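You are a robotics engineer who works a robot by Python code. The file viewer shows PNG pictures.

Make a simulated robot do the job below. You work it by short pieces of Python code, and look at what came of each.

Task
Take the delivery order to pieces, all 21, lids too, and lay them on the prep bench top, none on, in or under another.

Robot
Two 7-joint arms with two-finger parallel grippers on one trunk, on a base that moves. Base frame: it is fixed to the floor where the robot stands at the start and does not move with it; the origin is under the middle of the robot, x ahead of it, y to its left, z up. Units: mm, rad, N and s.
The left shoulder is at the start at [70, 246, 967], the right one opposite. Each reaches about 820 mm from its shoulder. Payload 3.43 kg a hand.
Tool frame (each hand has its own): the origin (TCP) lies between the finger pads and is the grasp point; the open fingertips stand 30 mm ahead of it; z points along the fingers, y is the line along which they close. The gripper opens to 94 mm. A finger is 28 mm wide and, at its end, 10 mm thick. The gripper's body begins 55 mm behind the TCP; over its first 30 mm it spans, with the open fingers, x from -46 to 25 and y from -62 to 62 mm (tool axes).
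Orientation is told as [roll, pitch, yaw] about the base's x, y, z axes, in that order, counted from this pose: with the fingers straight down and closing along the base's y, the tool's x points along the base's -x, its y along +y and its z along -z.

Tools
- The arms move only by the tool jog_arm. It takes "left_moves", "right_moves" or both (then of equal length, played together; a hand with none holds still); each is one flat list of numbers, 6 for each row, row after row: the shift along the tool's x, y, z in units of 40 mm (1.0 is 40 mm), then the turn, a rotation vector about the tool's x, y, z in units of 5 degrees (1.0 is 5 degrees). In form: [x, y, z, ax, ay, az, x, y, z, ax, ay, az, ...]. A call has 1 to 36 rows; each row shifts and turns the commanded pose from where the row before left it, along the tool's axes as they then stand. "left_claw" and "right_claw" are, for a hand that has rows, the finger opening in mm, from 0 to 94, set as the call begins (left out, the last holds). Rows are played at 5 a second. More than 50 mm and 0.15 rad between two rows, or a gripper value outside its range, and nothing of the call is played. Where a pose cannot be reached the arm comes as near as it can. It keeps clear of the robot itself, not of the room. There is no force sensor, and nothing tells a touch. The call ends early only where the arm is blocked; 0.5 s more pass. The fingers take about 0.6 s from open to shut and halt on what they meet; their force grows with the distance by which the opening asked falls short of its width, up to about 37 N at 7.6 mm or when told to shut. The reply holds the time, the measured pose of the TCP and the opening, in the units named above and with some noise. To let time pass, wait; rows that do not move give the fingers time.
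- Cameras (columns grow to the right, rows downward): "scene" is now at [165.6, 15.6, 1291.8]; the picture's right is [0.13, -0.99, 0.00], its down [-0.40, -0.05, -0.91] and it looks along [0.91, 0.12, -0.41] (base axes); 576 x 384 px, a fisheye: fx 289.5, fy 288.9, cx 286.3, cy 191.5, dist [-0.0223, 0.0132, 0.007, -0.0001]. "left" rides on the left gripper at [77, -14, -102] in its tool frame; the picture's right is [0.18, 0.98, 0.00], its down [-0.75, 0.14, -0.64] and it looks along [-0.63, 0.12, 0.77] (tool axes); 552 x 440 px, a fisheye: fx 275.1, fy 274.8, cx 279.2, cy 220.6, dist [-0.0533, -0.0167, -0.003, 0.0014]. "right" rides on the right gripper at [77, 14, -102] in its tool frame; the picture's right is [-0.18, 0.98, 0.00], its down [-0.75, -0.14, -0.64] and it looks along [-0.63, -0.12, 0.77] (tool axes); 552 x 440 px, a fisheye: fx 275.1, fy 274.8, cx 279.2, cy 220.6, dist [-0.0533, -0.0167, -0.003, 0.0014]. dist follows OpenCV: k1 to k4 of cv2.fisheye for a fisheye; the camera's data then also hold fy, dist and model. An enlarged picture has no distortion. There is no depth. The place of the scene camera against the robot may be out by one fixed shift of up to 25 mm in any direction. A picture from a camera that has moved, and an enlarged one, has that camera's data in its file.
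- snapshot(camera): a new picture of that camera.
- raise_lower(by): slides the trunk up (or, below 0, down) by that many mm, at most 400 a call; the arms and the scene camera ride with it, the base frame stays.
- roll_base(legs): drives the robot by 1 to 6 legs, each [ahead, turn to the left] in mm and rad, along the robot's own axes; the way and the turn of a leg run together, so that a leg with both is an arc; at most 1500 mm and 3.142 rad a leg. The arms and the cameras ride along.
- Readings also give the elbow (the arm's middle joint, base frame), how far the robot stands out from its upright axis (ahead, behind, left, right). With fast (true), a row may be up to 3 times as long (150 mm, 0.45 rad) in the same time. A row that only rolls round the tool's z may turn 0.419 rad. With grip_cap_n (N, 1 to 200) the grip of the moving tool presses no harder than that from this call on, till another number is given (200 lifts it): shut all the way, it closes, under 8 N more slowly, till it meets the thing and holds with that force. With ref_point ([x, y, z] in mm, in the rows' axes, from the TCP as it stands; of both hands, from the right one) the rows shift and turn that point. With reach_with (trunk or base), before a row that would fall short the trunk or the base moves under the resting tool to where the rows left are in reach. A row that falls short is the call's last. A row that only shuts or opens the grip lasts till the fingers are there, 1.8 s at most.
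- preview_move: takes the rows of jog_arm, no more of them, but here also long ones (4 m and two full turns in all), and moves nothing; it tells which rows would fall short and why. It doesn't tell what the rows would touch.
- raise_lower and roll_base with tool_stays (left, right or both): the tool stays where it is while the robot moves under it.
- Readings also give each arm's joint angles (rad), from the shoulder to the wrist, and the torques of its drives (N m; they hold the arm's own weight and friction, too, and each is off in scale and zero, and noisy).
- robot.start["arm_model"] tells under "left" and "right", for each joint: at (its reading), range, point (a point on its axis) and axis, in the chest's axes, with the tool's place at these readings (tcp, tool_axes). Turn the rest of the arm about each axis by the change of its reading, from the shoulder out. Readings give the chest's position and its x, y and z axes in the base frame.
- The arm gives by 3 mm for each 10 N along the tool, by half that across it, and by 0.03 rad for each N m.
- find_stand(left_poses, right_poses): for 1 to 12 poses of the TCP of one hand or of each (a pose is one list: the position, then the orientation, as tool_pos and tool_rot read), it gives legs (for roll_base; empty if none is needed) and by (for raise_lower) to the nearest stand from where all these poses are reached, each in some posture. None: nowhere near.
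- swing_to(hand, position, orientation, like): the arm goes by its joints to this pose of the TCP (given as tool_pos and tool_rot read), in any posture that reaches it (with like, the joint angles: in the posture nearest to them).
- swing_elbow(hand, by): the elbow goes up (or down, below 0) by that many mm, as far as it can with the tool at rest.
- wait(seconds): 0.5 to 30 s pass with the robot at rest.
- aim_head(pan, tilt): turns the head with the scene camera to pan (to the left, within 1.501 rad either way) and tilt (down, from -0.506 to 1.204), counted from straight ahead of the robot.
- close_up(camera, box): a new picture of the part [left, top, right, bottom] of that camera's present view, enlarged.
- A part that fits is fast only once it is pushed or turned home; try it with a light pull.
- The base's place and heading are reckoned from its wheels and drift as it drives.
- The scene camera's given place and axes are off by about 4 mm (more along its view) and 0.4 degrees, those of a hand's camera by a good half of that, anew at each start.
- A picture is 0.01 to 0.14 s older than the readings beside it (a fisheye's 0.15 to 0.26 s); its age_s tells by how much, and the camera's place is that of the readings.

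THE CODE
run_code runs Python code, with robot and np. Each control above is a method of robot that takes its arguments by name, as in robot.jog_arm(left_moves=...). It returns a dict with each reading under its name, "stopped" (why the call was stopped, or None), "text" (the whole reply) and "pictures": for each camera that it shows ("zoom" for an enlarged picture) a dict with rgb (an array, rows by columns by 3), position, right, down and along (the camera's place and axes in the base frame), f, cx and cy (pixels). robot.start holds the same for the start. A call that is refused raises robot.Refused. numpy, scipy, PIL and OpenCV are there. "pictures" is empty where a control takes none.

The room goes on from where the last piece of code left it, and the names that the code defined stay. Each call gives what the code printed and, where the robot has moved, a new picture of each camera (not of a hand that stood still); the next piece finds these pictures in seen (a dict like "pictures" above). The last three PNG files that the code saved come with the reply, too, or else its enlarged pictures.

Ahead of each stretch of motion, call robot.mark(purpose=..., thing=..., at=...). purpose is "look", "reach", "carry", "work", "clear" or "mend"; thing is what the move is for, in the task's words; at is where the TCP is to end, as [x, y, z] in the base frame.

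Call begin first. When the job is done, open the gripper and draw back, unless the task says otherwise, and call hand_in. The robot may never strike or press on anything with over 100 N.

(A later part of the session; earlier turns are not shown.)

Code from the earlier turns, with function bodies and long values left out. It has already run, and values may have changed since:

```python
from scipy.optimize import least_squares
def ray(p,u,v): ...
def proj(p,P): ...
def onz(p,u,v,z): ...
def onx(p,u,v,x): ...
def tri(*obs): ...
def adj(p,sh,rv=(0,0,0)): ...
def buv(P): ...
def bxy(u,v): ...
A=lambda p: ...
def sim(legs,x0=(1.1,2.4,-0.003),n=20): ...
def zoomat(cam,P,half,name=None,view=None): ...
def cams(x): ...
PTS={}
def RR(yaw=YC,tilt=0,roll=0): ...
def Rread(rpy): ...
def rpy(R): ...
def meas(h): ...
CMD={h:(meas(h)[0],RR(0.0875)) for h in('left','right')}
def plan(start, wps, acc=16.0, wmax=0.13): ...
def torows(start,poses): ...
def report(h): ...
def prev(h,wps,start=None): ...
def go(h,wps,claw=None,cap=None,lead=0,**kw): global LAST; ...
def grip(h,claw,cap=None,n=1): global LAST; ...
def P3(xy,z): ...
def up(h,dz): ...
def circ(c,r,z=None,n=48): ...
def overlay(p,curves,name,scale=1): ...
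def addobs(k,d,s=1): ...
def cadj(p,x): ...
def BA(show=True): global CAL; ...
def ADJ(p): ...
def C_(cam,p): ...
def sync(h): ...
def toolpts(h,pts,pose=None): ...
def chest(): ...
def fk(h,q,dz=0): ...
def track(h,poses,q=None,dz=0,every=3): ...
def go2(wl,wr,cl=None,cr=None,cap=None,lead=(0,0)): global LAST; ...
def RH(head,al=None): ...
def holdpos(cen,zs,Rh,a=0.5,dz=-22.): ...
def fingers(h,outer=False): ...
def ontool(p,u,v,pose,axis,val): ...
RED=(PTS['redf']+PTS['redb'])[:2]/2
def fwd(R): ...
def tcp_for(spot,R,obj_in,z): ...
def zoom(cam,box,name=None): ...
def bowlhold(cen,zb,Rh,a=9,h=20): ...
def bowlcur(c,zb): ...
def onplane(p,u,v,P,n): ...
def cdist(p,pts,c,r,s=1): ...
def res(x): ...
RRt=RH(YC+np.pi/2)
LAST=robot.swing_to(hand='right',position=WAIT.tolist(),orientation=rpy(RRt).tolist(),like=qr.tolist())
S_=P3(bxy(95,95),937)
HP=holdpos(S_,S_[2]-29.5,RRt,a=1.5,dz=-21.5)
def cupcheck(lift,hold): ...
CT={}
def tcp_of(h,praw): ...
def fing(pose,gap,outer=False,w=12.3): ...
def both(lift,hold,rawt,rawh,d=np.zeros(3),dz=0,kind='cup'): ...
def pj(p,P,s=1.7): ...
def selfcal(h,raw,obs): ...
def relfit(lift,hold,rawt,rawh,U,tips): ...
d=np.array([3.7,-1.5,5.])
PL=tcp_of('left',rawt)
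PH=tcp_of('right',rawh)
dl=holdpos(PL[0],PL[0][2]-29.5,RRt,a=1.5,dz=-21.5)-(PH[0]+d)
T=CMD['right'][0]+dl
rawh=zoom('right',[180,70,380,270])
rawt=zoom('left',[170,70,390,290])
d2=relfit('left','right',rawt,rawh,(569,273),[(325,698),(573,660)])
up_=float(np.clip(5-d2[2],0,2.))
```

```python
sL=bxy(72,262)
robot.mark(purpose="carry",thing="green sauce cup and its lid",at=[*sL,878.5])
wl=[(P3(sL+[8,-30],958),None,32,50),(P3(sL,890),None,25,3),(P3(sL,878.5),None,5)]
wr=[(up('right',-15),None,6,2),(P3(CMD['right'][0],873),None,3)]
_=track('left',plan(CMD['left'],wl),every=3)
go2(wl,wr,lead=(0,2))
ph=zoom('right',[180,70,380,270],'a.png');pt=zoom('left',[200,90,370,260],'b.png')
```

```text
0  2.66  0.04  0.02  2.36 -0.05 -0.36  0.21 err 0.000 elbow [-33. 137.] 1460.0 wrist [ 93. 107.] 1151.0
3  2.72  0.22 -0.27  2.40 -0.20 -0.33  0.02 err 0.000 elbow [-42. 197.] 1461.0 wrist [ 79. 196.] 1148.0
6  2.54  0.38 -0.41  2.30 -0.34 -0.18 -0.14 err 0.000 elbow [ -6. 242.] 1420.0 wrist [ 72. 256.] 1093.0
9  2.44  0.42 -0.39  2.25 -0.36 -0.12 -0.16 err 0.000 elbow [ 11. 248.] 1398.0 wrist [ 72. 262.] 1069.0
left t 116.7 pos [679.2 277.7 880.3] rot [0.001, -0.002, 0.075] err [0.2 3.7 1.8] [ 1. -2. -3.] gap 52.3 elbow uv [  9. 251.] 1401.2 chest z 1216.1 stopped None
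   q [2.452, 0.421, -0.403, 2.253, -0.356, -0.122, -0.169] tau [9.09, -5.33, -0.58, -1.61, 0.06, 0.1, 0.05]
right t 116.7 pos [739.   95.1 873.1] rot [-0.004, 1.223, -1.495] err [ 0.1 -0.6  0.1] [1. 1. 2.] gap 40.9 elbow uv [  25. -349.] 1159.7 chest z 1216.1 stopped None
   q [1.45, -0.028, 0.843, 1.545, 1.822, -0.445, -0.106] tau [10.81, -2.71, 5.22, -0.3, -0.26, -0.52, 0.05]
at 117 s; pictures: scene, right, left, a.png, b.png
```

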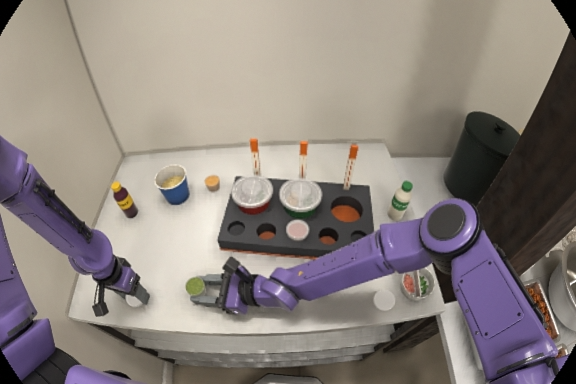

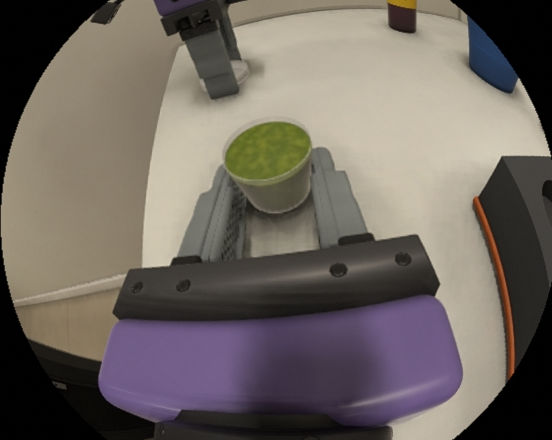

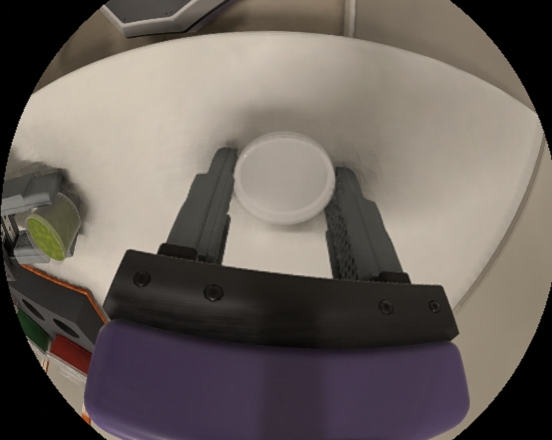

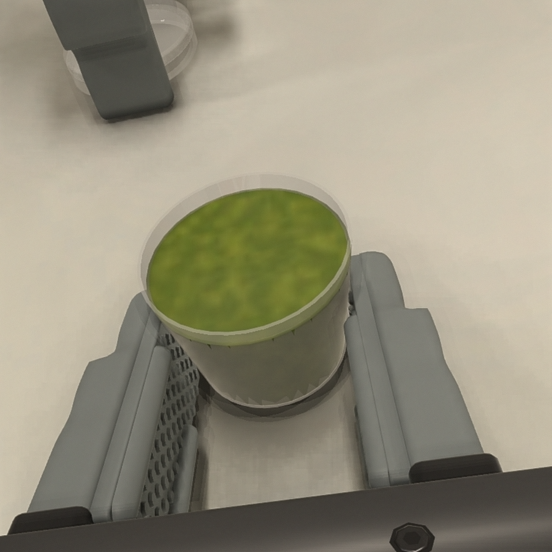

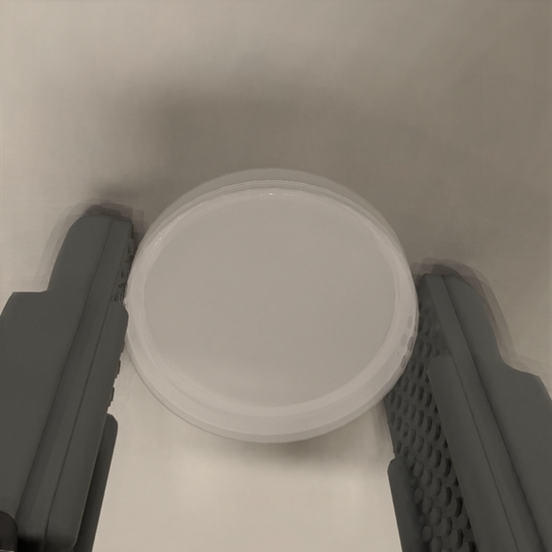

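```python
robot.mark(purpose="clear",thing="green sauce cup and its lid",at=CMD['left'][0].tolist())
LAST=robot.jog_arm(left_moves=[0.]*6,right_moves=[0.]*6,left_claw=70,right_claw=46);report('left');report('right')
ph=zoom('right',[180,70,380,270],'a.png')
cP=PTS['cupP'][:2]+[2.5,-1]
robot.mark(purpose="reach",thing="pink sauce cup with its lid",at=[*cP,937.5])
wl=[(up('left',95)+[25,0,0],None,30,50),(P3([870,120],1010),None,45,90),(P3(cP,1000),None,45,25),(P3(cP,968),None,20)]
wr=[(CMD['right'][0]-RRt[:,2]*50+[0,0,4],None,20,20),(P3(bxy(70,-150),925),None,40)]
_=track('left',plan(CMD['left'],wl),every=4)
go2(wl,wr,cr=66,lead=(0,1))
def topcheck(h,c,rs,zs,half=85,name='b.png'):
    raw=zoomat(h,P3(c,zs[0]),half);PO=tcp_of(h,raw)
    overlay(C_(h,raw),[circ(c,r,z) for r,z in zip(rs,zs)]+fing(PO,LAST[h+'_finger_gap']),name,1.7);print('tcp by camera',PO[0],'cmd',CMD[h][0]);return raw
raw=topcheck('left',cP,[26.8,26.8],[914.5,907])
```

```text
left t 117.3 pos [679.2 277.6 880.3] rot [0.0, -0.002, 0.076] err [0.2 3.6 1.8] [ 0. -2. -2.] gap 69.9 elbow uv [  9. 251.] 1401.2 chest z 1215.9 stopped None
   q [2.454, 0.421, -0.403, 2.253, -0.356, -0.124, -0.169] tau [9.01, -6.49, -0.42, -2.16, 0.15, 0.28, 0.05]
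right t 117.3 pos [739.   94.8 873.1] rot [-0.003, 1.225, -1.495] err [ 0.1 -0.9  0.1] [3. 1. 1.] gap 46.2 elbow uv [  25. -349.] 1159.7 chest z 1215.9 stopped None
   q [1.45, -0.028, 0.845, 1.546, 1.824, -0.445, -0.108] tau [11.08, -1.21, 5.25, 0.45, -0.09, -0.49, -0.04]
0  2.49  0.40 -0.40  2.27 -0.34 -0.15 -0.16 err 0.001 elbow [  4. 247.] 1407.0 wrist [ 75. 261.] 1079.0
4  2.73  0.25 -0.26  2.23 -0.14 -0.53  0.03 err 0.000 elbow [-45. 209.] 1460.0 wrist [129. 208.] 1173.0
8  2.56  0.03  0.08  1.92  0.08 -0.76  0.33 err 0.000 elbow [-10. 130.] 1442.0 wrist [209.  71.] 1195.0
12  2.42 -0.25  0.28  1.59  0.24 -0.92  0.61 err 0.000 elbow [ 0. 41.] 1406.0 wrist [225. -87.] 1193.0
15  2.29 -0.37  0.29  1.43  0.26 -0.93  0.70 err 0.001 elbow [11.  7.] 1370.0 wrist [ 226. -140.] 1158.0
left t 121.0 pos [917.9 -81.5 968.3] rot [0.001, -0.002, 0.076] err [-1.1  1.9  0.3] [ 1. -2. -2.] gap 70.1 elbow uv [30. 39.] 1367.5 chest z 1216.6 stopped None
   q [2.234, -0.23, 0.424, 1.438, -0.026, -0.944, 0.871] tau [17.29, 3.42, 1.13, -6.52, -0.07, 0.2, -0.07]
right t 121.0 pos [ 769.9 -127.9  925.2] rot [-0.004, 1.225, -1.495] err [0.6 0.1 0.2] [3. 2. 2.] gap 66.0 elbow uv [ -24. -505.] 1267.0 chest z 1216.6 stopped None
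   q [1.862, 0.515, 0.478, 2.039, 1.407, -0.702, 0.257] tau [10.5, -0.86, 3.83, 0.36, -0.09, -0.53, 0.03]
tcp by camera [919.  -81.5 967.1] cmd [919.  -83.4 968. ]
at 121 s; pictures: scene, right, left, a.png, b.png
```

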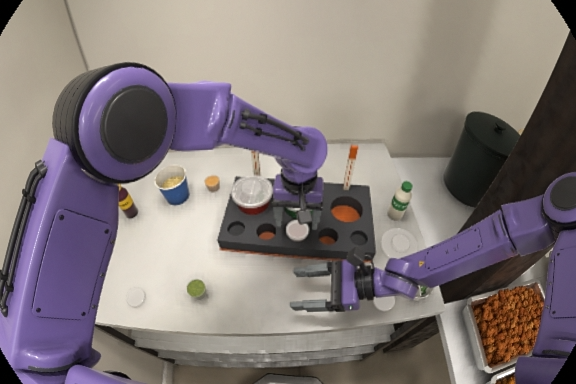

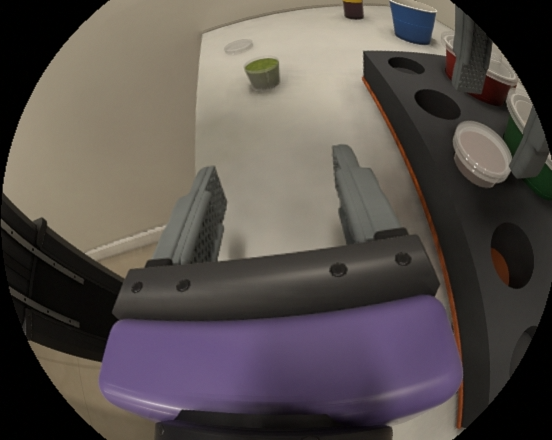

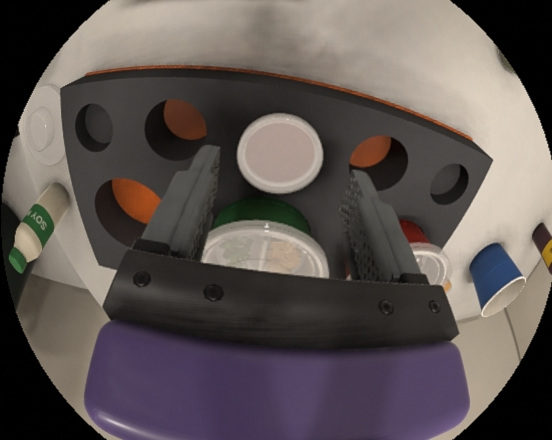

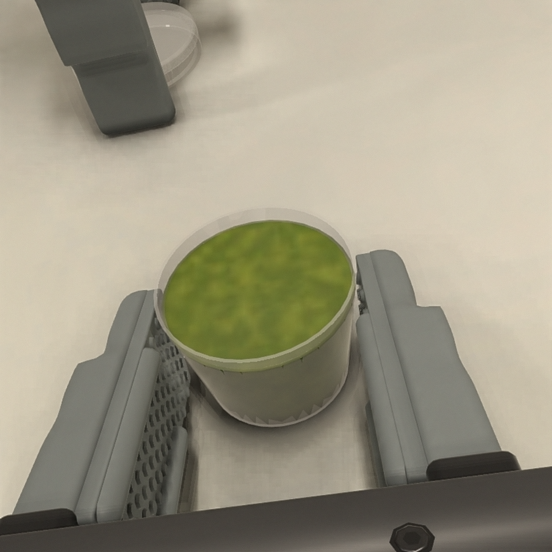

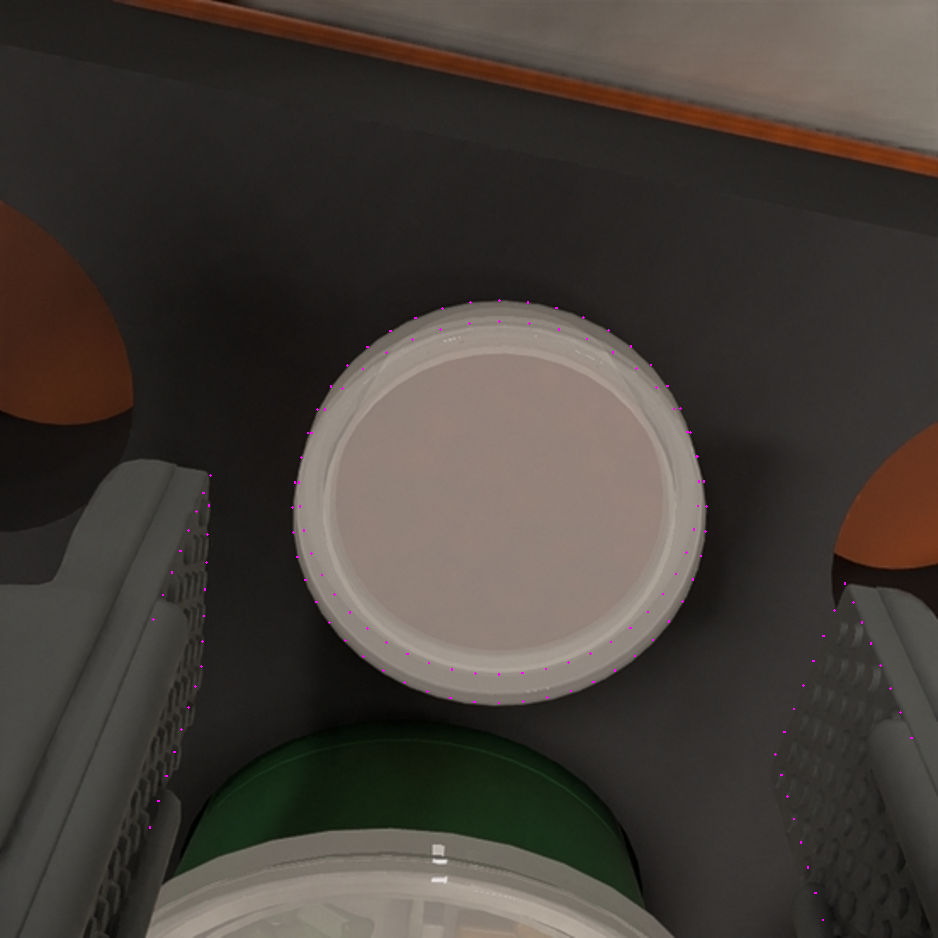

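```python
print(LAST['time_s'],CMD['left'][0],CMD['right'][0])
c=cP+[0,-1.9]
go('left',[(P3(c,950),None,15,5),(P3(c,938.3),None,10)])
grip('left',0,cap=25)
assert 50<LAST['left_finger_gap']<55
S_=P3(bxy(95,18),937)
HP=holdpos(S_,S_[2]-29.5,RRt,a=1.5,dz=-21.5)+[-2,4,-1.5]
robot.mark(purpose="carry",thing="pink sauce cup with its lid",at=S_.tolist())
wl=[(up('left',22),None,12,4),(up('left',48),None,20,20),(S_+[40,5,38],None,35,40),(S_,None,20)]
wr=[(HP-RRt[:,2]*45,None,25)]
n=len(plan(CMD['left'],wl));print(n)
go2(wl,wr,lead=(0,n-4))
rawh=zoom('right',[180,70,380,270]);rawt=zoom('left',[130,70,350,290])
d=np.array([3,-1.2,3.5]);both('left','right',rawt,rawh,d)
```

```text
121.0 [919.  -83.4 968. ] [ 769.3 -128.   925. ]
left t 122.1 pos [918.8 -83.8 939.6] rot [-0.001, -0.002, 0.078] err [-0.2  1.5  1.3] [-1. -2. -0.] gap 70.1 elbow uv [44. 35.] 1346.7 chest z 1216.0 stopped None
   q [2.152, -0.222, 0.435, 1.408, -0.117, -0.904, 0.906] tau [17.2, 2.65, 1.59, -5.41, 0.08, 0.27, 0.05]
left t 123.1 pos [918.9 -84.  939.4] rot [-0.001, -0.002, 0.078] err [-0.1  1.3  1.1] [-1. -2. -0.] gap 52.1 elbow uv [44. 35.] 1346.7 chest z 1216.0 stopped None
   q [2.15, -0.222, 0.435, 1.407, -0.115, -0.906, 0.906] tau [17.02, 2.04, 1.09, -6.07, 0.1, 0.05, -0.05]
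11
left t 126.3 pos [755.9  43.3 935.9] rot [-0.001, -0.001, 0.075] err [-0.2  2.  -1.1] [-1. -1. -3.] gap 52.1 elbow uv [ -6. 107.] 1434.5 chest z 1213.8 stopped None
   q [2.532, -0.019, 0.279, 2.244, -0.354, -0.384, 0.756] tau [11.98, 0.77, 0.52, -3.32, 0.11, 0.12, -0.02]
right t 126.3 pos [759.8 -22.2 910.7] rot [-0.003, 1.223, -1.495] err [0.4 1.2 0.5] [1. 1. 1.] gap 66.0 elbow uv [  12. -448.] 1219.9 chest z 1213.8 stopped None
   q [1.67, 0.312, 0.726, 1.895, 1.639, -0.524, 0.031] tau [10.86, 0.31, 5.02, 0.81, -0.08, -0.47, -0.03]
at 126 s; pictures: scene, right, left, a.png, b.png
```

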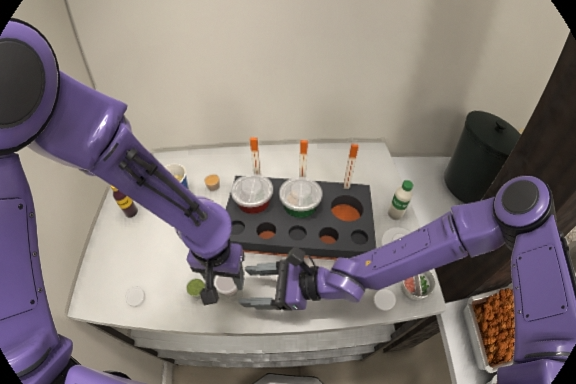

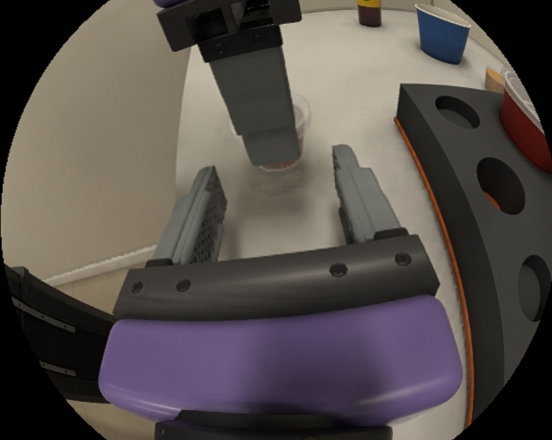

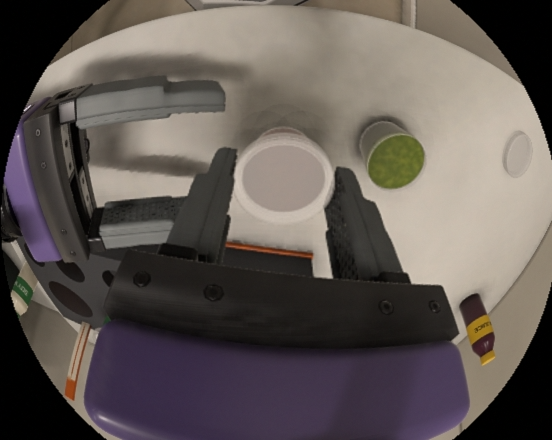

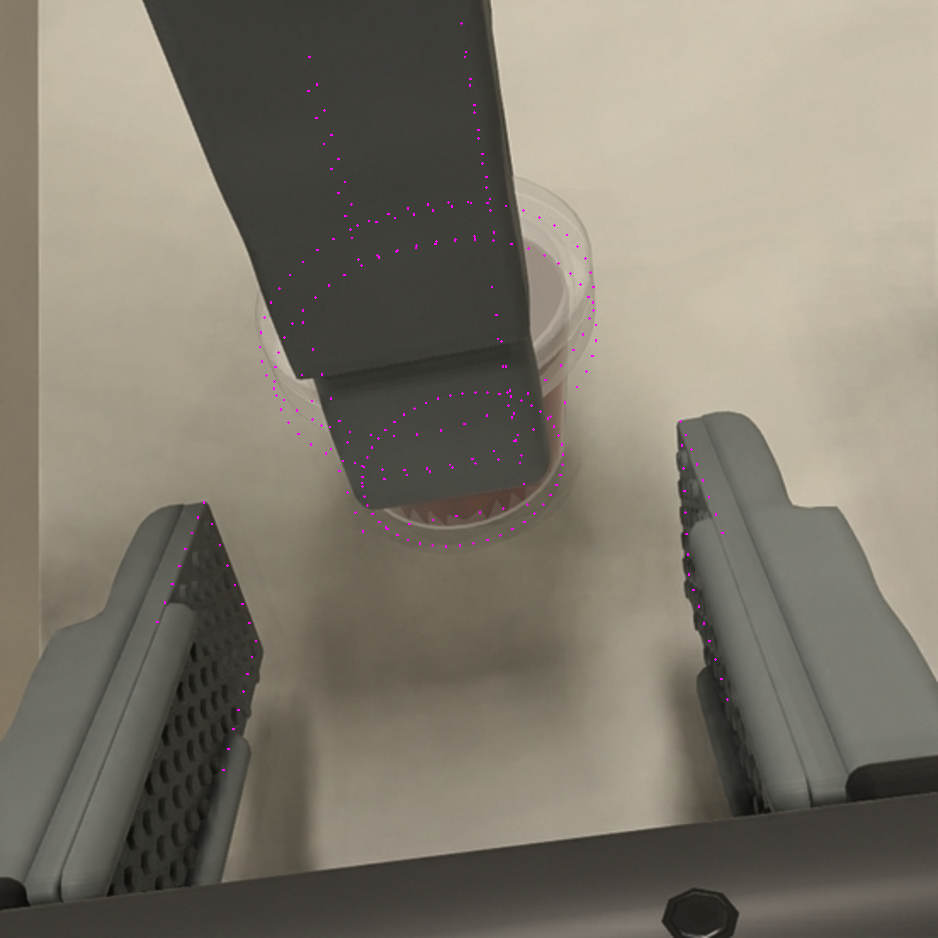

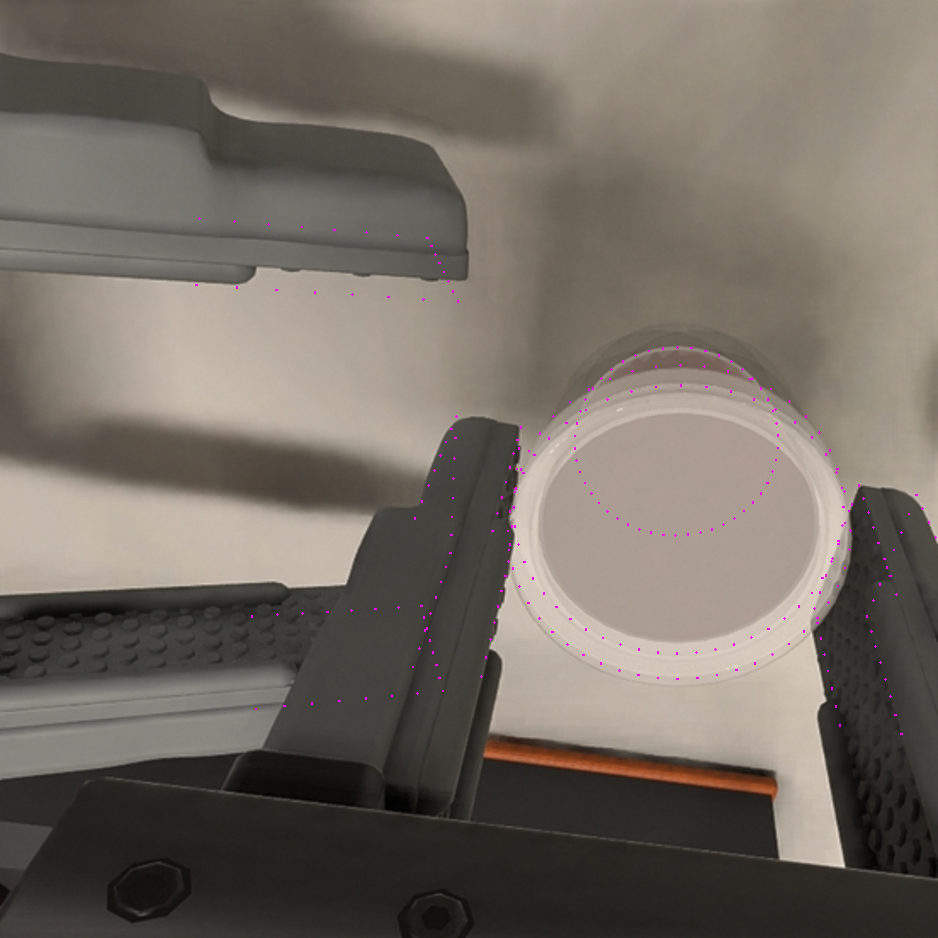

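```python
d=relfit('left','right',rawt,rawh,(468,280),[(364,511),(552,480)])
PL=tcp_of('left',rawt);PH=tcp_of('right',rawh)
dl=holdpos(PL[0],PL[0][2]-29.5,RRt,a=1.5,dz=-21.5)-(PH[0]+d);print(dl,PL[0],PH[0])
T=CMD['right'][0]+dl;print(T,HP)
robot.mark(purpose="reach",thing="pink sauce cup",at=T.tolist())
go('right',[(T,None,14)])
rawh=zoom('right',[180,70,380,270]);rawt=zoom('left',[170,70,390,290])
both('left','right',rawt,rawh,d)
```

```text
holder is off by [ 0.7 -0.8 -0. ] [-0.5 -2.  -2.1  1.4]
[ -1.6  40.5 -15.9] [756.9  41.9 936.1] [759.8 -24.4 911.3]
[757.8  17.1 894.2] [756.1  18.7 894.8]
right t 127.6 pos [759.   18.  895.2] rot [-0.004, 1.222, -1.495] err [1.2 0.9 1. ] [0. 1. 2.] gap 66.0 elbow uv [  18. -415.] 1197.6 chest z 1216.7 stopped None
   q [1.574, 0.199, 0.782, 1.765, 1.686, -0.494, -0.009] tau [10.66, -0.67, 5.21, 0.33, -0.1, -0.47, -0.02]
at 128 s; pictures: scene, right, a.png, b.png
```

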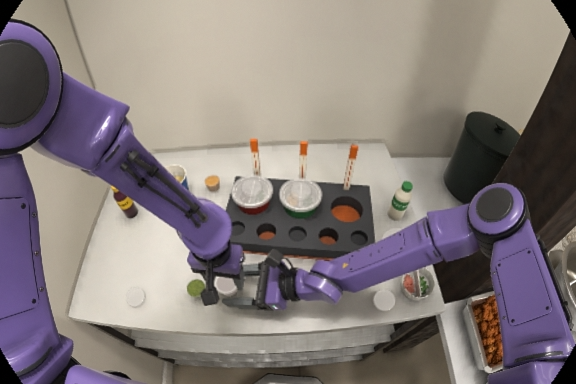

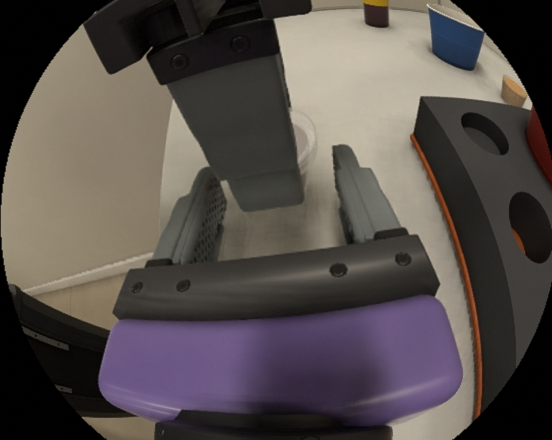

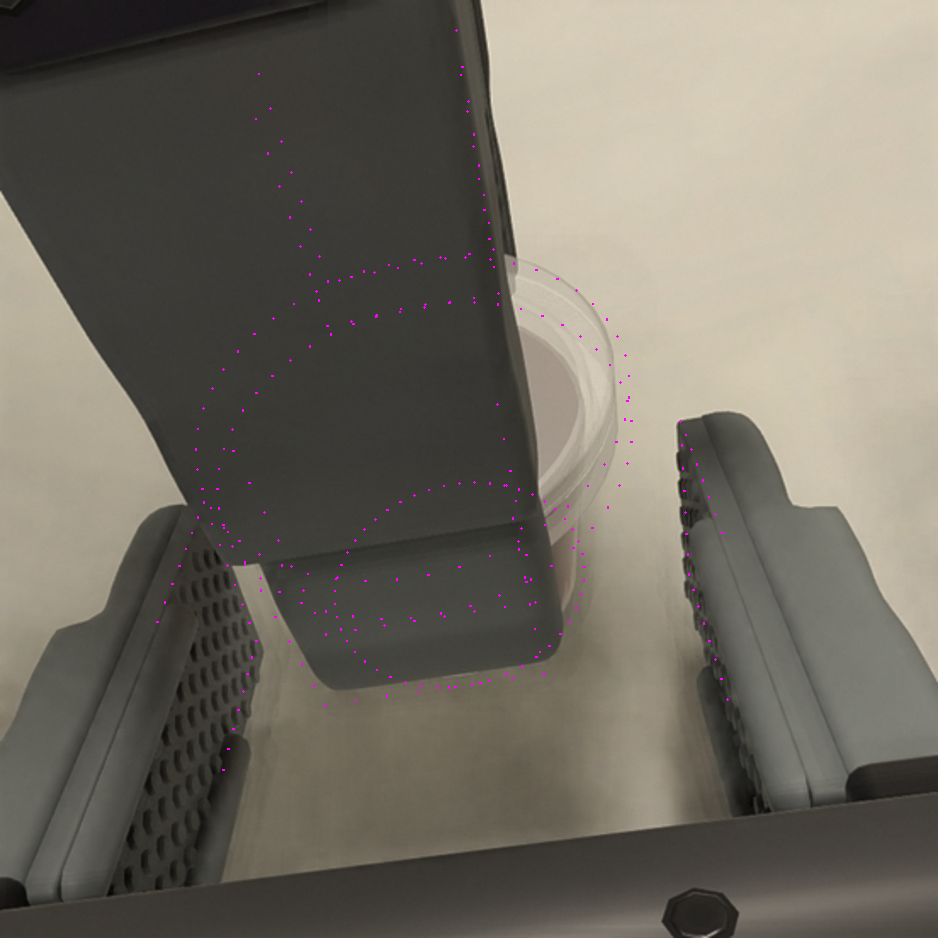

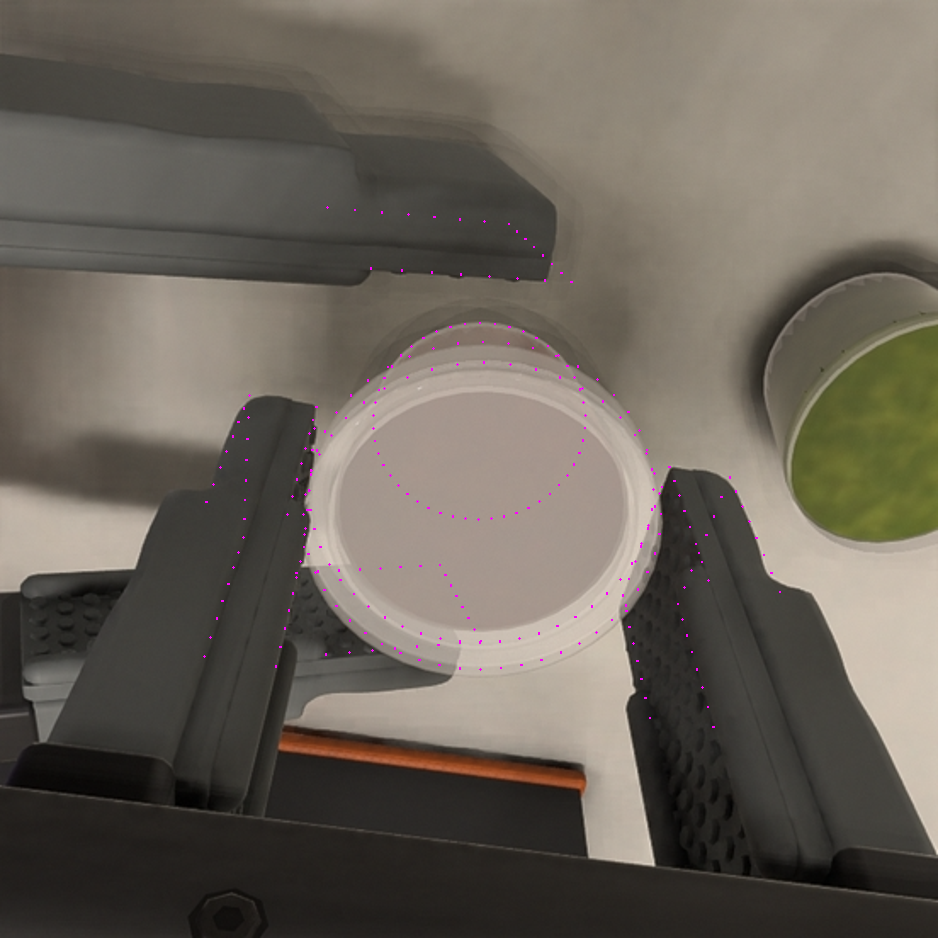

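```python
d2=relfit('left','right',rawt,rawh,(548,280),[(320,691),(566,654)])
go('right',[(CMD['right'][0]+fwd(RRt)*3,None,3)],claw=0,cap=28)
print(LAST['right_finger_gap'])
if LAST['right_finger_gap']>46: grip('right',0)
assert 37<LAST['right_finger_gap']<46
robot.mark(purpose="work",thing="lid of the pink sauce cup",at=up('left',24).tolist())
go('left',[(up('left',24),None,3.5)])
report('right')
ph=zoom('right',[180,70,380,270],'a.png');pt=zoom('left',[170,70,390,290],'b.png')
```

```text
holder is off by [ 0.3 -4.5  3.4] [ 1.5  2.6  1.5 -2. ]
right t 128.5 pos [757.   22.1 894.1] rot [-0.007, 1.221, -1.495] err [-0.6  2.  -0.1] [-1.  2.  4.] gap 41.8 elbow uv [  20. -417.] 1197.4 chest z 1216.8 stopped None
   q [1.569, 0.192, 0.787, 1.759, 1.688, -0.49, -0.01] tau [11.8, 0.84, 4.77, -0.31, -0.11, -0.58, 0.05]
41.8
left t 130.3 pos [756.2  42.4 960.9] rot [-0.001, -0.001, 0.075] err [ 0.1  1.1 -0.1] [-1. -1. -3.] gap 52.1 elbow uv [-21. 118.] 1446.0 chest z 1216.8 stopped None
   q [2.594, 0.021, 0.297, 2.264, -0.346, -0.452, 0.777] tau [11.82, 0.98, 0.74, -3.76, 0.19, 0.1, -0.01]
right t 130.3 pos [757.1  20.1 895.5] rot [-0.003, 1.221, -1.493] err [-0.5  0.   1.3] [-1.  1.  3.] gap 41.1 elbow uv [  23. -413.] 1196.7 chest z 1216.8 stopped None
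   q [1.571, 0.192, 0.787, 1.759, 1.686, -0.49, -0.007] tau [11.07, -0.5, 5.15, 0.55, -0.13, -0.55, -0.03]
at 130 s; pictures: scene, right, left, a.png, b.png
```

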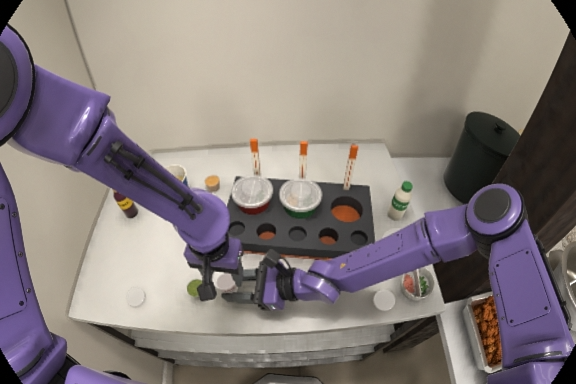

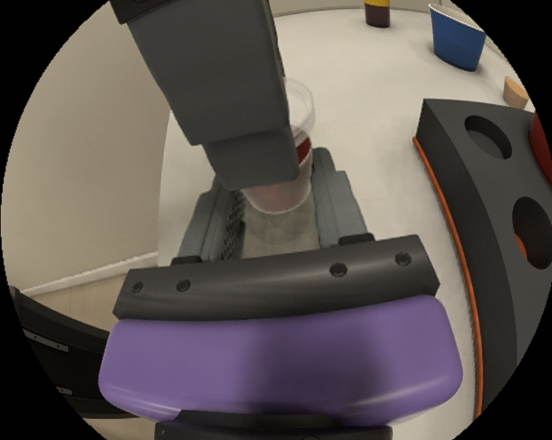

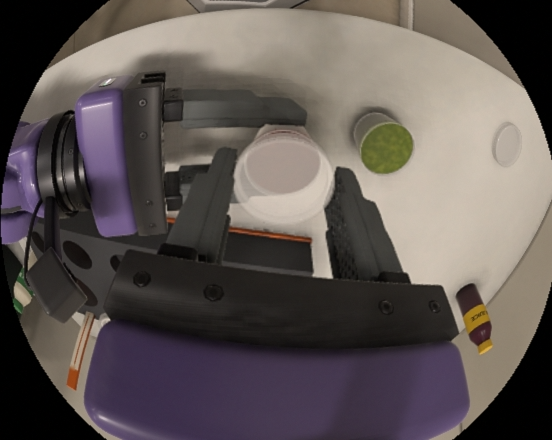

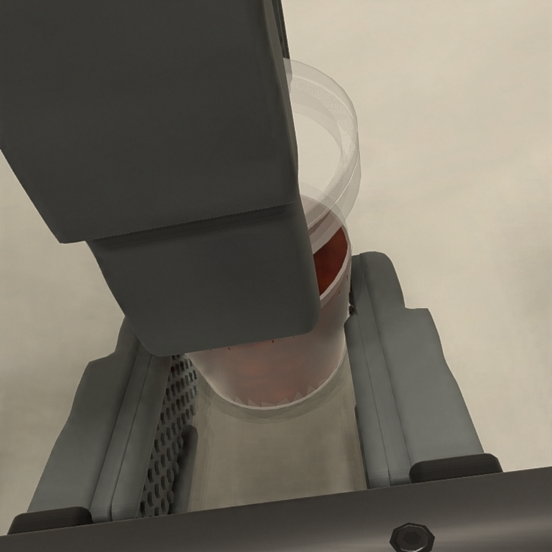

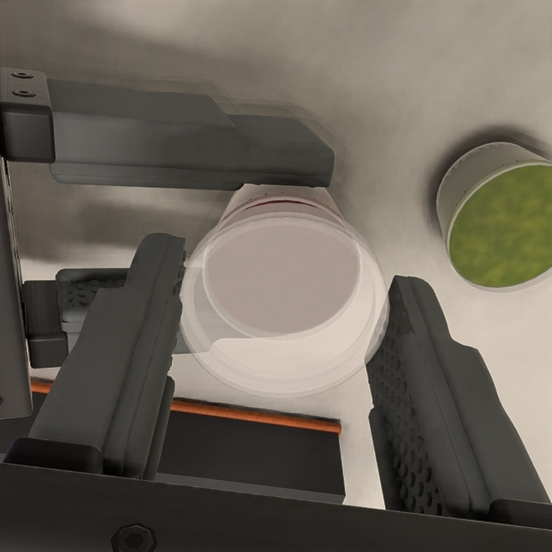

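```python
sL=bxy(72,182)
robot.mark(purpose="carry",thing="pink sauce cup and its lid",at=[*sL,879])
wl=[(P3(sL+[8,-25],958),None,32,50),(P3(sL,890),None,25,3),(P3(sL,879),None,5)]
wr=[(up('right',-14),None,6,2),(P3(CMD['right'][0],872),None,3)]
go2(wl,wr,lead=(0,2))
ph=zoom('right',[180,70,380,270],'a.png')
robot.mark(purpose="clear",thing="pink sauce cup and its lid",at=CMD['left'][0].tolist())
LAST=robot.jog_arm(left_moves=[0.]*6,right_moves=[0.]*6,left_claw=70,right_claw=46);report('left');report('right')
ph=zoom('right',[180,70,380,270],'b.png')
```

```text
left t 132.7 pos [697.2 196.4 881.2] rot [-0.001, -0.001, 0.075] err [0.3 0.4 2.2] [-1. -1. -3.] gap 52.1 elbow uv [ 29. 190.] 1403.1 chest z 1217.0 stopped None
   q [2.391, 0.227, -0.188, 2.325, -0.675, -0.061, 0.4] tau [9.58, -4.65, -0.5, -1.09, 0.18, 0.15, 0.05]
right t 132.7 pos [757.9  19.9 873.6] rot [-0.001, 1.227, -1.491] err [ 0.3 -0.2  1.6] [5. 1. 3.] gap 41.1 elbow uv [  18. -407.] 1180.9 chest z 1217.0 stopped None
   q [1.513, 0.171, 0.771, 1.696, 1.655, -0.52, 0.012] tau [9.24, -1.24, 3.52, 0.8, -0.23, -0.02, -0.1]
left t 133.5 pos [697.6 199.3 880.1] rot [-0.003, 0.0, 0.077] err [0.7 3.3 1.1] [-3. -0. -1.] gap 64.1 elbow uv [ 26. 193.] 1405.1 chest z 1216.2 stopped stopped in row 1 (left hand): the arm was blocked; the commanded pose is now the measured one
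   q [2.396, 0.236, -0.192, 2.325, -0.677, -0.066, 0.396] tau [11.1, -4.18, -0.59, -2.15, 0.19, 0.21, -0.03]
right t 133.5 pos [757.6  19.5 873.6] rot [-0.001, 1.227, -1.492] err [ 0.  -0.6  1.6] [5. 1. 2.] gap 46.2 elbow uv [  19. -406.] 1179.1 chest z 1216.2 stopped stopped in row 1 (left hand): the arm was blocked; the commanded pose is now the measured one
   q [1.513, 0.175, 0.771, 1.7, 1.655, -0.52, 0.009] tau [11.22, -0.5, 4.8, 0.23, -0.03, -0.43, -0.02]
at 133 s; pictures: scene, right, left, a.png, b.png
```

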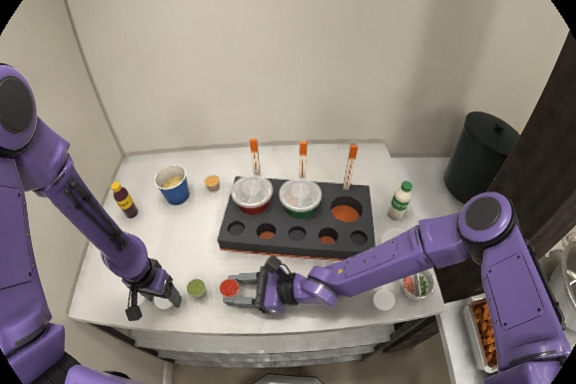

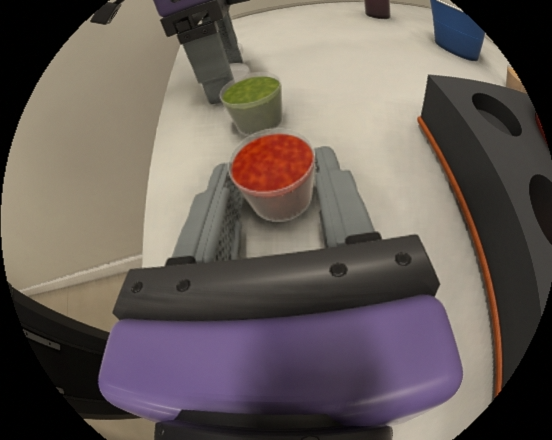

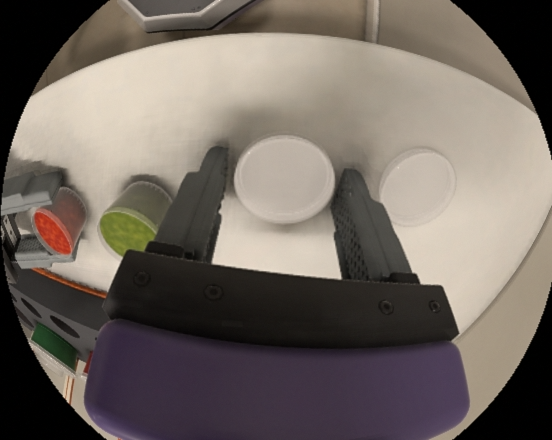

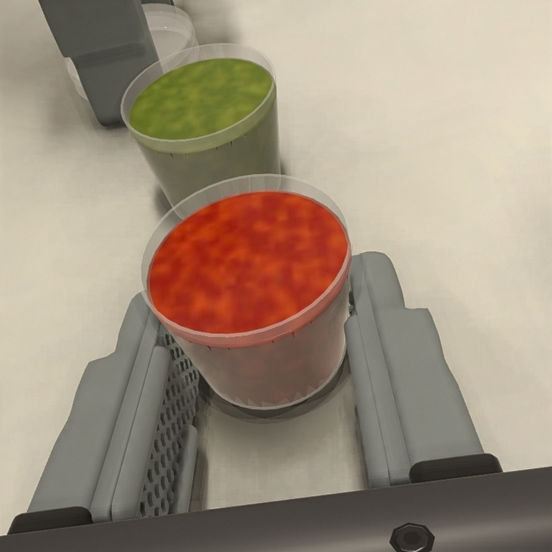

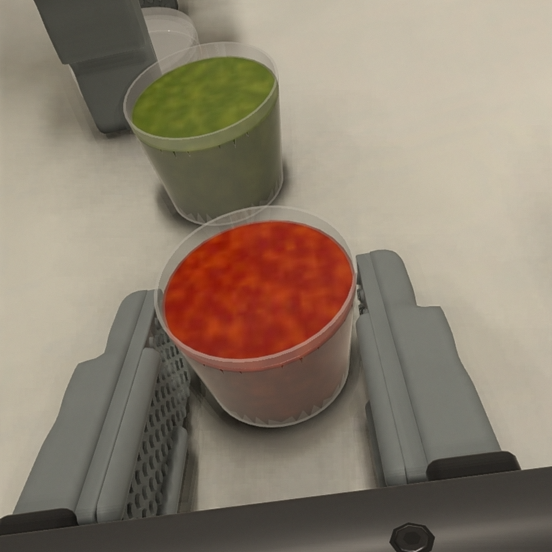

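```python
CMD['left']=meas('left');CMD['right']=(meas('right')[0],meas('right')[1])
kb=RED+[2.5,-1]
robot.mark(purpose="reach",thing="red bowl with its lid",at=[*kb,974])
wl=[(up('left',25),None,14,5),(up('left',105)+[25,0,0],None,30,50),(P3(kb+[-50,20],1030),RR(),45,40),(P3(kb,1003),None,22)]
wr=[(CMD['right'][0]-RRt[:,2]*50+[0,0,6],RRt,20,20),(P3(bxy(75,-225),925),None,40)]
_=track('left',plan(CMD['left'],wl),every=3);_=prev('left',wl)
go2(wl,wr,cl=70,cr=94,lead=(0,1))
raw=topcheck('left',kb,[53,53,26,26],[939.5,931,939.5,954],half=100)
```

```text
0  2.44  0.25 -0.19  2.34 -0.67 -0.10  0.40 err 0.001 elbow [ 19. 196.] 1411.0 wrist [ 73. 186.] 1080.0
3  2.71  0.33 -0.18  2.37 -0.57 -0.40  0.42 err 0.000 elbow [-40. 228.] 1452.0 wrist [ 89. 181.] 1145.0
6  2.66  0.29  0.08  2.11 -0.34 -0.71  0.55 err 0.000 elbow [-28. 208.] 1449.0 wrist [166. 116.] 1191.0
9  2.43  0.16  0.28  1.67 -0.15 -0.98  0.65 err 0.000 elbow [ 20. 157.] 1415.0 wrist [256.  31.] 1212.0
12  2.16  0.03  0.35  1.21 -0.05 -1.18  0.69 err 0.000 elbow [ 62. 112.] 1353.0 wrist [326. -26.] 1198.0
13  2.11  0.02  0.36  1.15 -0.04 -1.21  0.70 err 0.000 elbow [ 67. 107.] 1342.0 wrist [334. -32.] 1193.0
14 every row is in reach
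left t 136.8 pos [ 999.7   43.9 1002.7] rot [0.001, 0.003, 0.075] err [-0.1 -2.5 -0.3] [ 1.  3. -3.] gap 69.5 elbow uv [ 65. 103.] 1343.5 chest z 1216.6 stopped None
   q [2.119, -0.002, 0.337, 1.152, -0.005, -1.201, 0.681] tau [19.88, 0.09, 1.28, -6.5, 0.04, 0.19, -0.04]
right t 136.8 pos [ 790.3 -200.   924.2] rot [0.005, 1.227, -1.488] err [-0.7 -0.  -0.8] [ 5. -1.  0.] gap 94.0 elbow uv [ -51. -532.] 1284.3 chest z 1216.6 stopped None
   q [1.963, 0.616, 0.3, 2.004, 1.23, -0.873, 0.452] tau [9.78, -3.28, 3.3, -0.56, 0.02, -0.52, 0.03]
tcp by camera [1001.1   43.3 1002.5] cmd [ 999.8   46.4 1003. ]
at 137 s; pictures: scene, right, left, b.png
```

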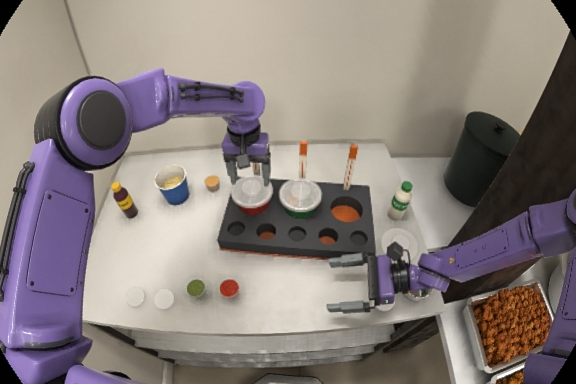

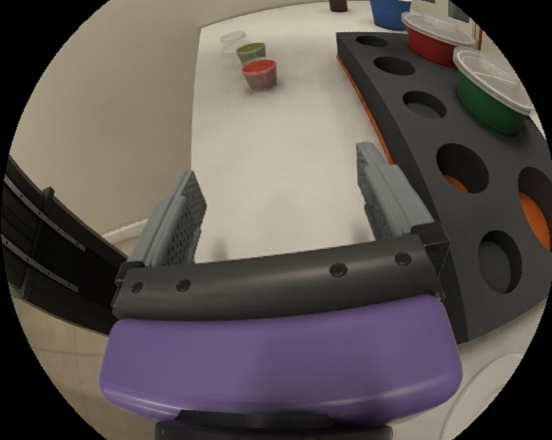

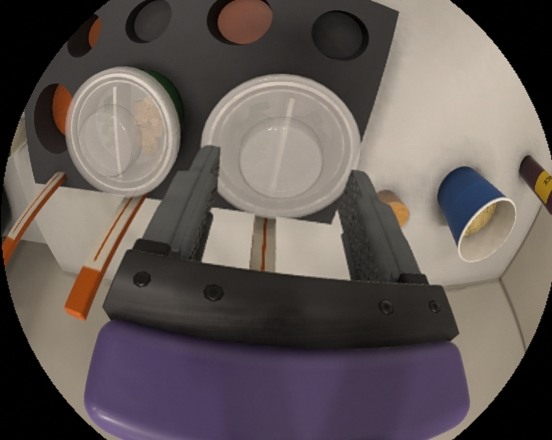

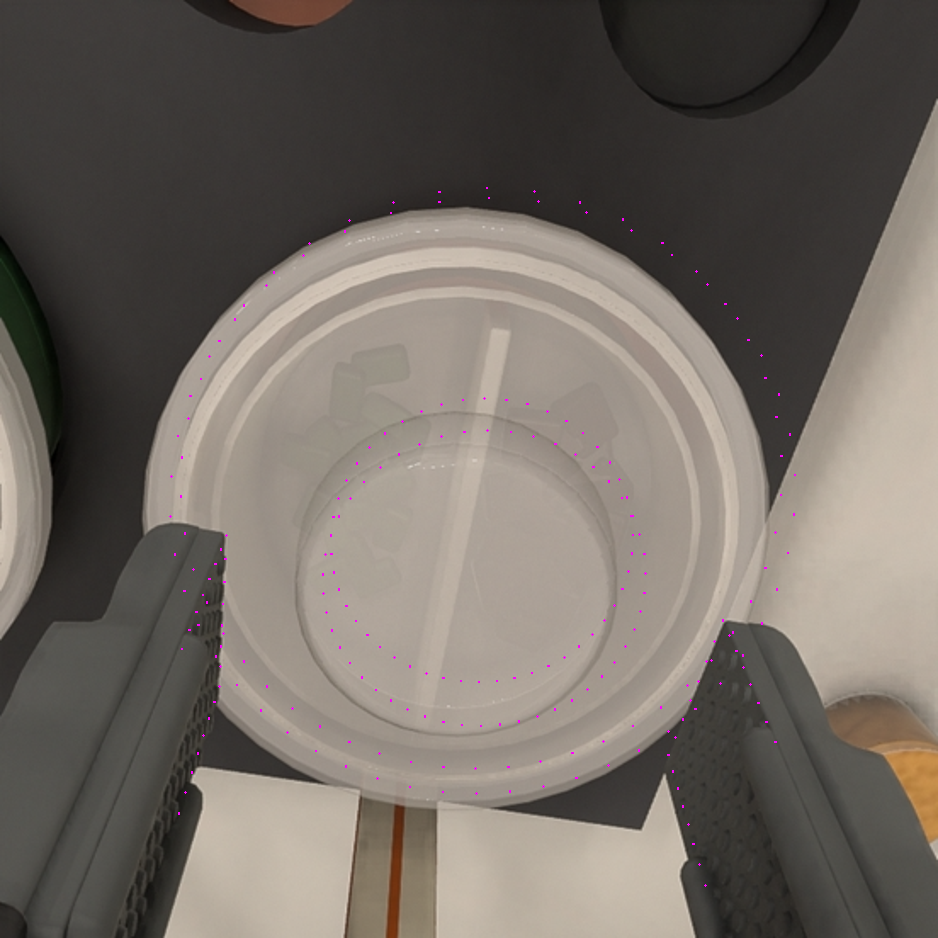

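```python
c=np.array([1001.8,45.7])
go('left',[(P3(c,985),None,12,4),(P3(c,974),None,5)])
grip('left',0,cap=30)
pl=zoom('left',[185,65,385,265],'a.png')
pr=C_('right',zoomat('right',P3(RED,950),30));overlay(pr,fing(tcp_of('left',pl),52,True)+[circ(RED,26,954),circ(RED,26,939.5)],'b.png',1.5)
```

```text
left t 137.9 pos [1000.8   43.3  977.3] rot [0.0, -0.004, 0.075] err [-1.  -2.4  3.3] [ 0. -4. -3.] gap 69.6 elbow uv [72. 98.] 1330.3 chest z 1217.5 stopped None
   q [2.061, -0.016, 0.323, 1.127, -0.023, -1.15, 0.663] tau [15.64, -1.2, 1.01, -5.2, 0.15, 0.21, -0.09]
left t 138.8 pos [1001.3   43.7  976.6] rot [0.003, -0.003, 0.074] err [-0.5 -2.   2.6] [ 3. -3. -4.] gap 52.2 elbow uv [72. 98.] 1330.3 chest z 1217.4 stopped None
   q [2.063, -0.017, 0.321, 1.127, -0.023, -1.15, 0.665] tau [16.58, -0.94, 1.19, -4.47, 0.1, 0.3, -0.11]
at 139 s; pictures: scene, left, a.png, b.png
```

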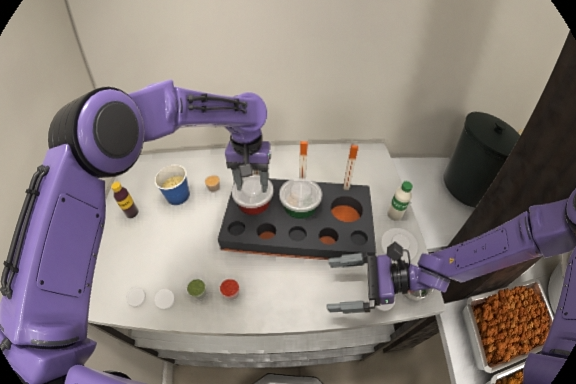

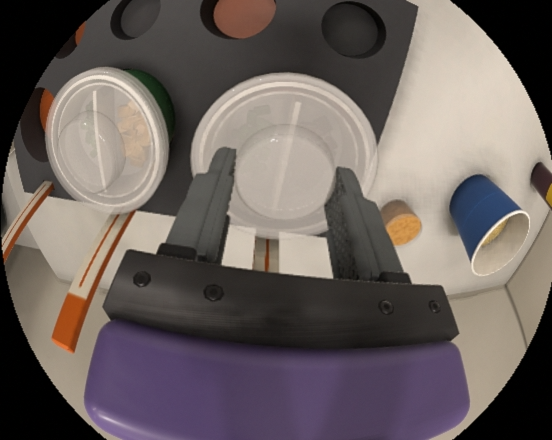

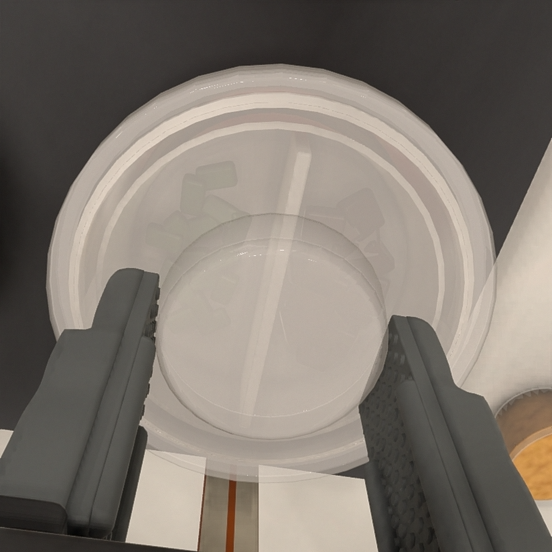

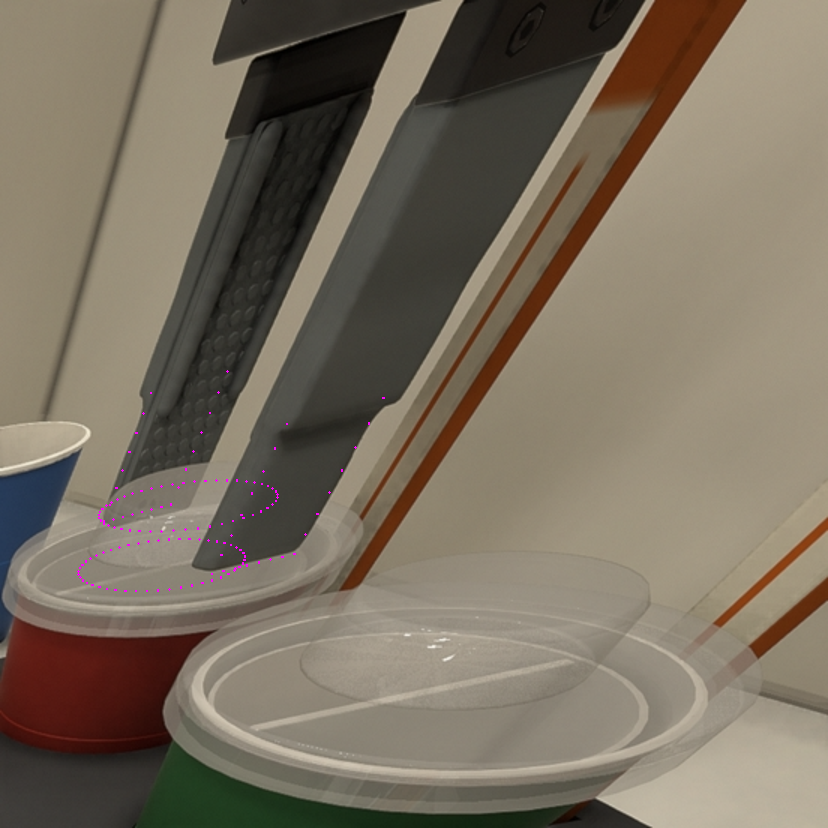

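```python
S_=P3(bxy(102,-82),969.5)
HP=bowlhold(S_,848,RRt,a=9,h=21.5)+[-2,0,0];print(S_,HP)
robot.mark(purpose="carry",thing="red bowl with its lid",at=S_.tolist())
wl=[(P3(c,1000),None,8,5),(P3(c+[-2,0],1052),None,20,22),(S_+[12,4,78],None,38,45),(S_+[0,0,12],None,22,3),(S_,None,4)]
wr=[(HP-RRt[:,2]*64,None,22)]
n=len(plan(CMD['left'],wl));_=track('left',plan(CMD['left'],wl),every=5)
go2(wl,wr,lead=(0,n-5))
rawh=zoom('right',[130,10,410,290]);rawt=zoom('left',[110,50,370,290])
both('left','right',rawt,rawh,np.zeros(3),dz=-2,kind='bowl')
```

```text
[785.3 -54.6 969.5] [784.8 -73.7 879.8]
0  2.06 -0.01  0.32  1.12 -0.02 -1.17  0.66 err 0.000 elbow [70. 98.] 1330.0 wrist [335. -33.] 1171.0
5  2.27  0.01  0.35  1.27  0.03 -1.24  0.72 err 0.000 elbow [ 43. 107.] 1382.0 wrist [311. -37.] 1242.0
10  2.67 -0.07  0.49  1.96 -0.01 -0.86  0.86 err 0.000 elbow [-45.  93.] 1462.0 wrist [135. -76.] 1235.0
15  2.56 -0.19  0.49  2.04 -0.09 -0.60  0.86 err 0.000 elbow [-29.  57.] 1440.0 wrist [102. -82.] 1163.0
16  2.55 -0.19  0.48  2.04 -0.09 -0.59  0.86 err 0.000 elbow [-27.  55.] 1438.0 wrist [102. -82.] 1160.0
left t 142.8 pos [784.2 -55.6 968.7] rot [0.003, 0.002, 0.075] err [-1.1 -1.  -0.8] [ 3.  2. -3.] gap 52.2 elbow uv [-26.  56.] 1438.3 chest z 1214.9 stopped None
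   q [2.559, -0.19, 0.492, 2.044, -0.101, -0.597, 0.874] tau [12.06, 3.79, 0.68, -5.17, 0.04, 0.24, -0.03]
right t 142.8 pos [ 789.5 -132.7  902.3] rot [0.006, 1.225, -1.489] err [0.  0.9 0.7] [ 3. -2. -2.] gap 94.0 elbow uv [ -22. -501.] 1249.1 chest z 1214.9 stopped None
   q [1.798, 0.49, 0.476, 1.925, 1.36, -0.757, 0.326] tau [10.65, -0.52, 3.91, 0.35, 0.04, -0.44, -0.02]
at 143 s; pictures: scene, right, left, a.png, b.png
```

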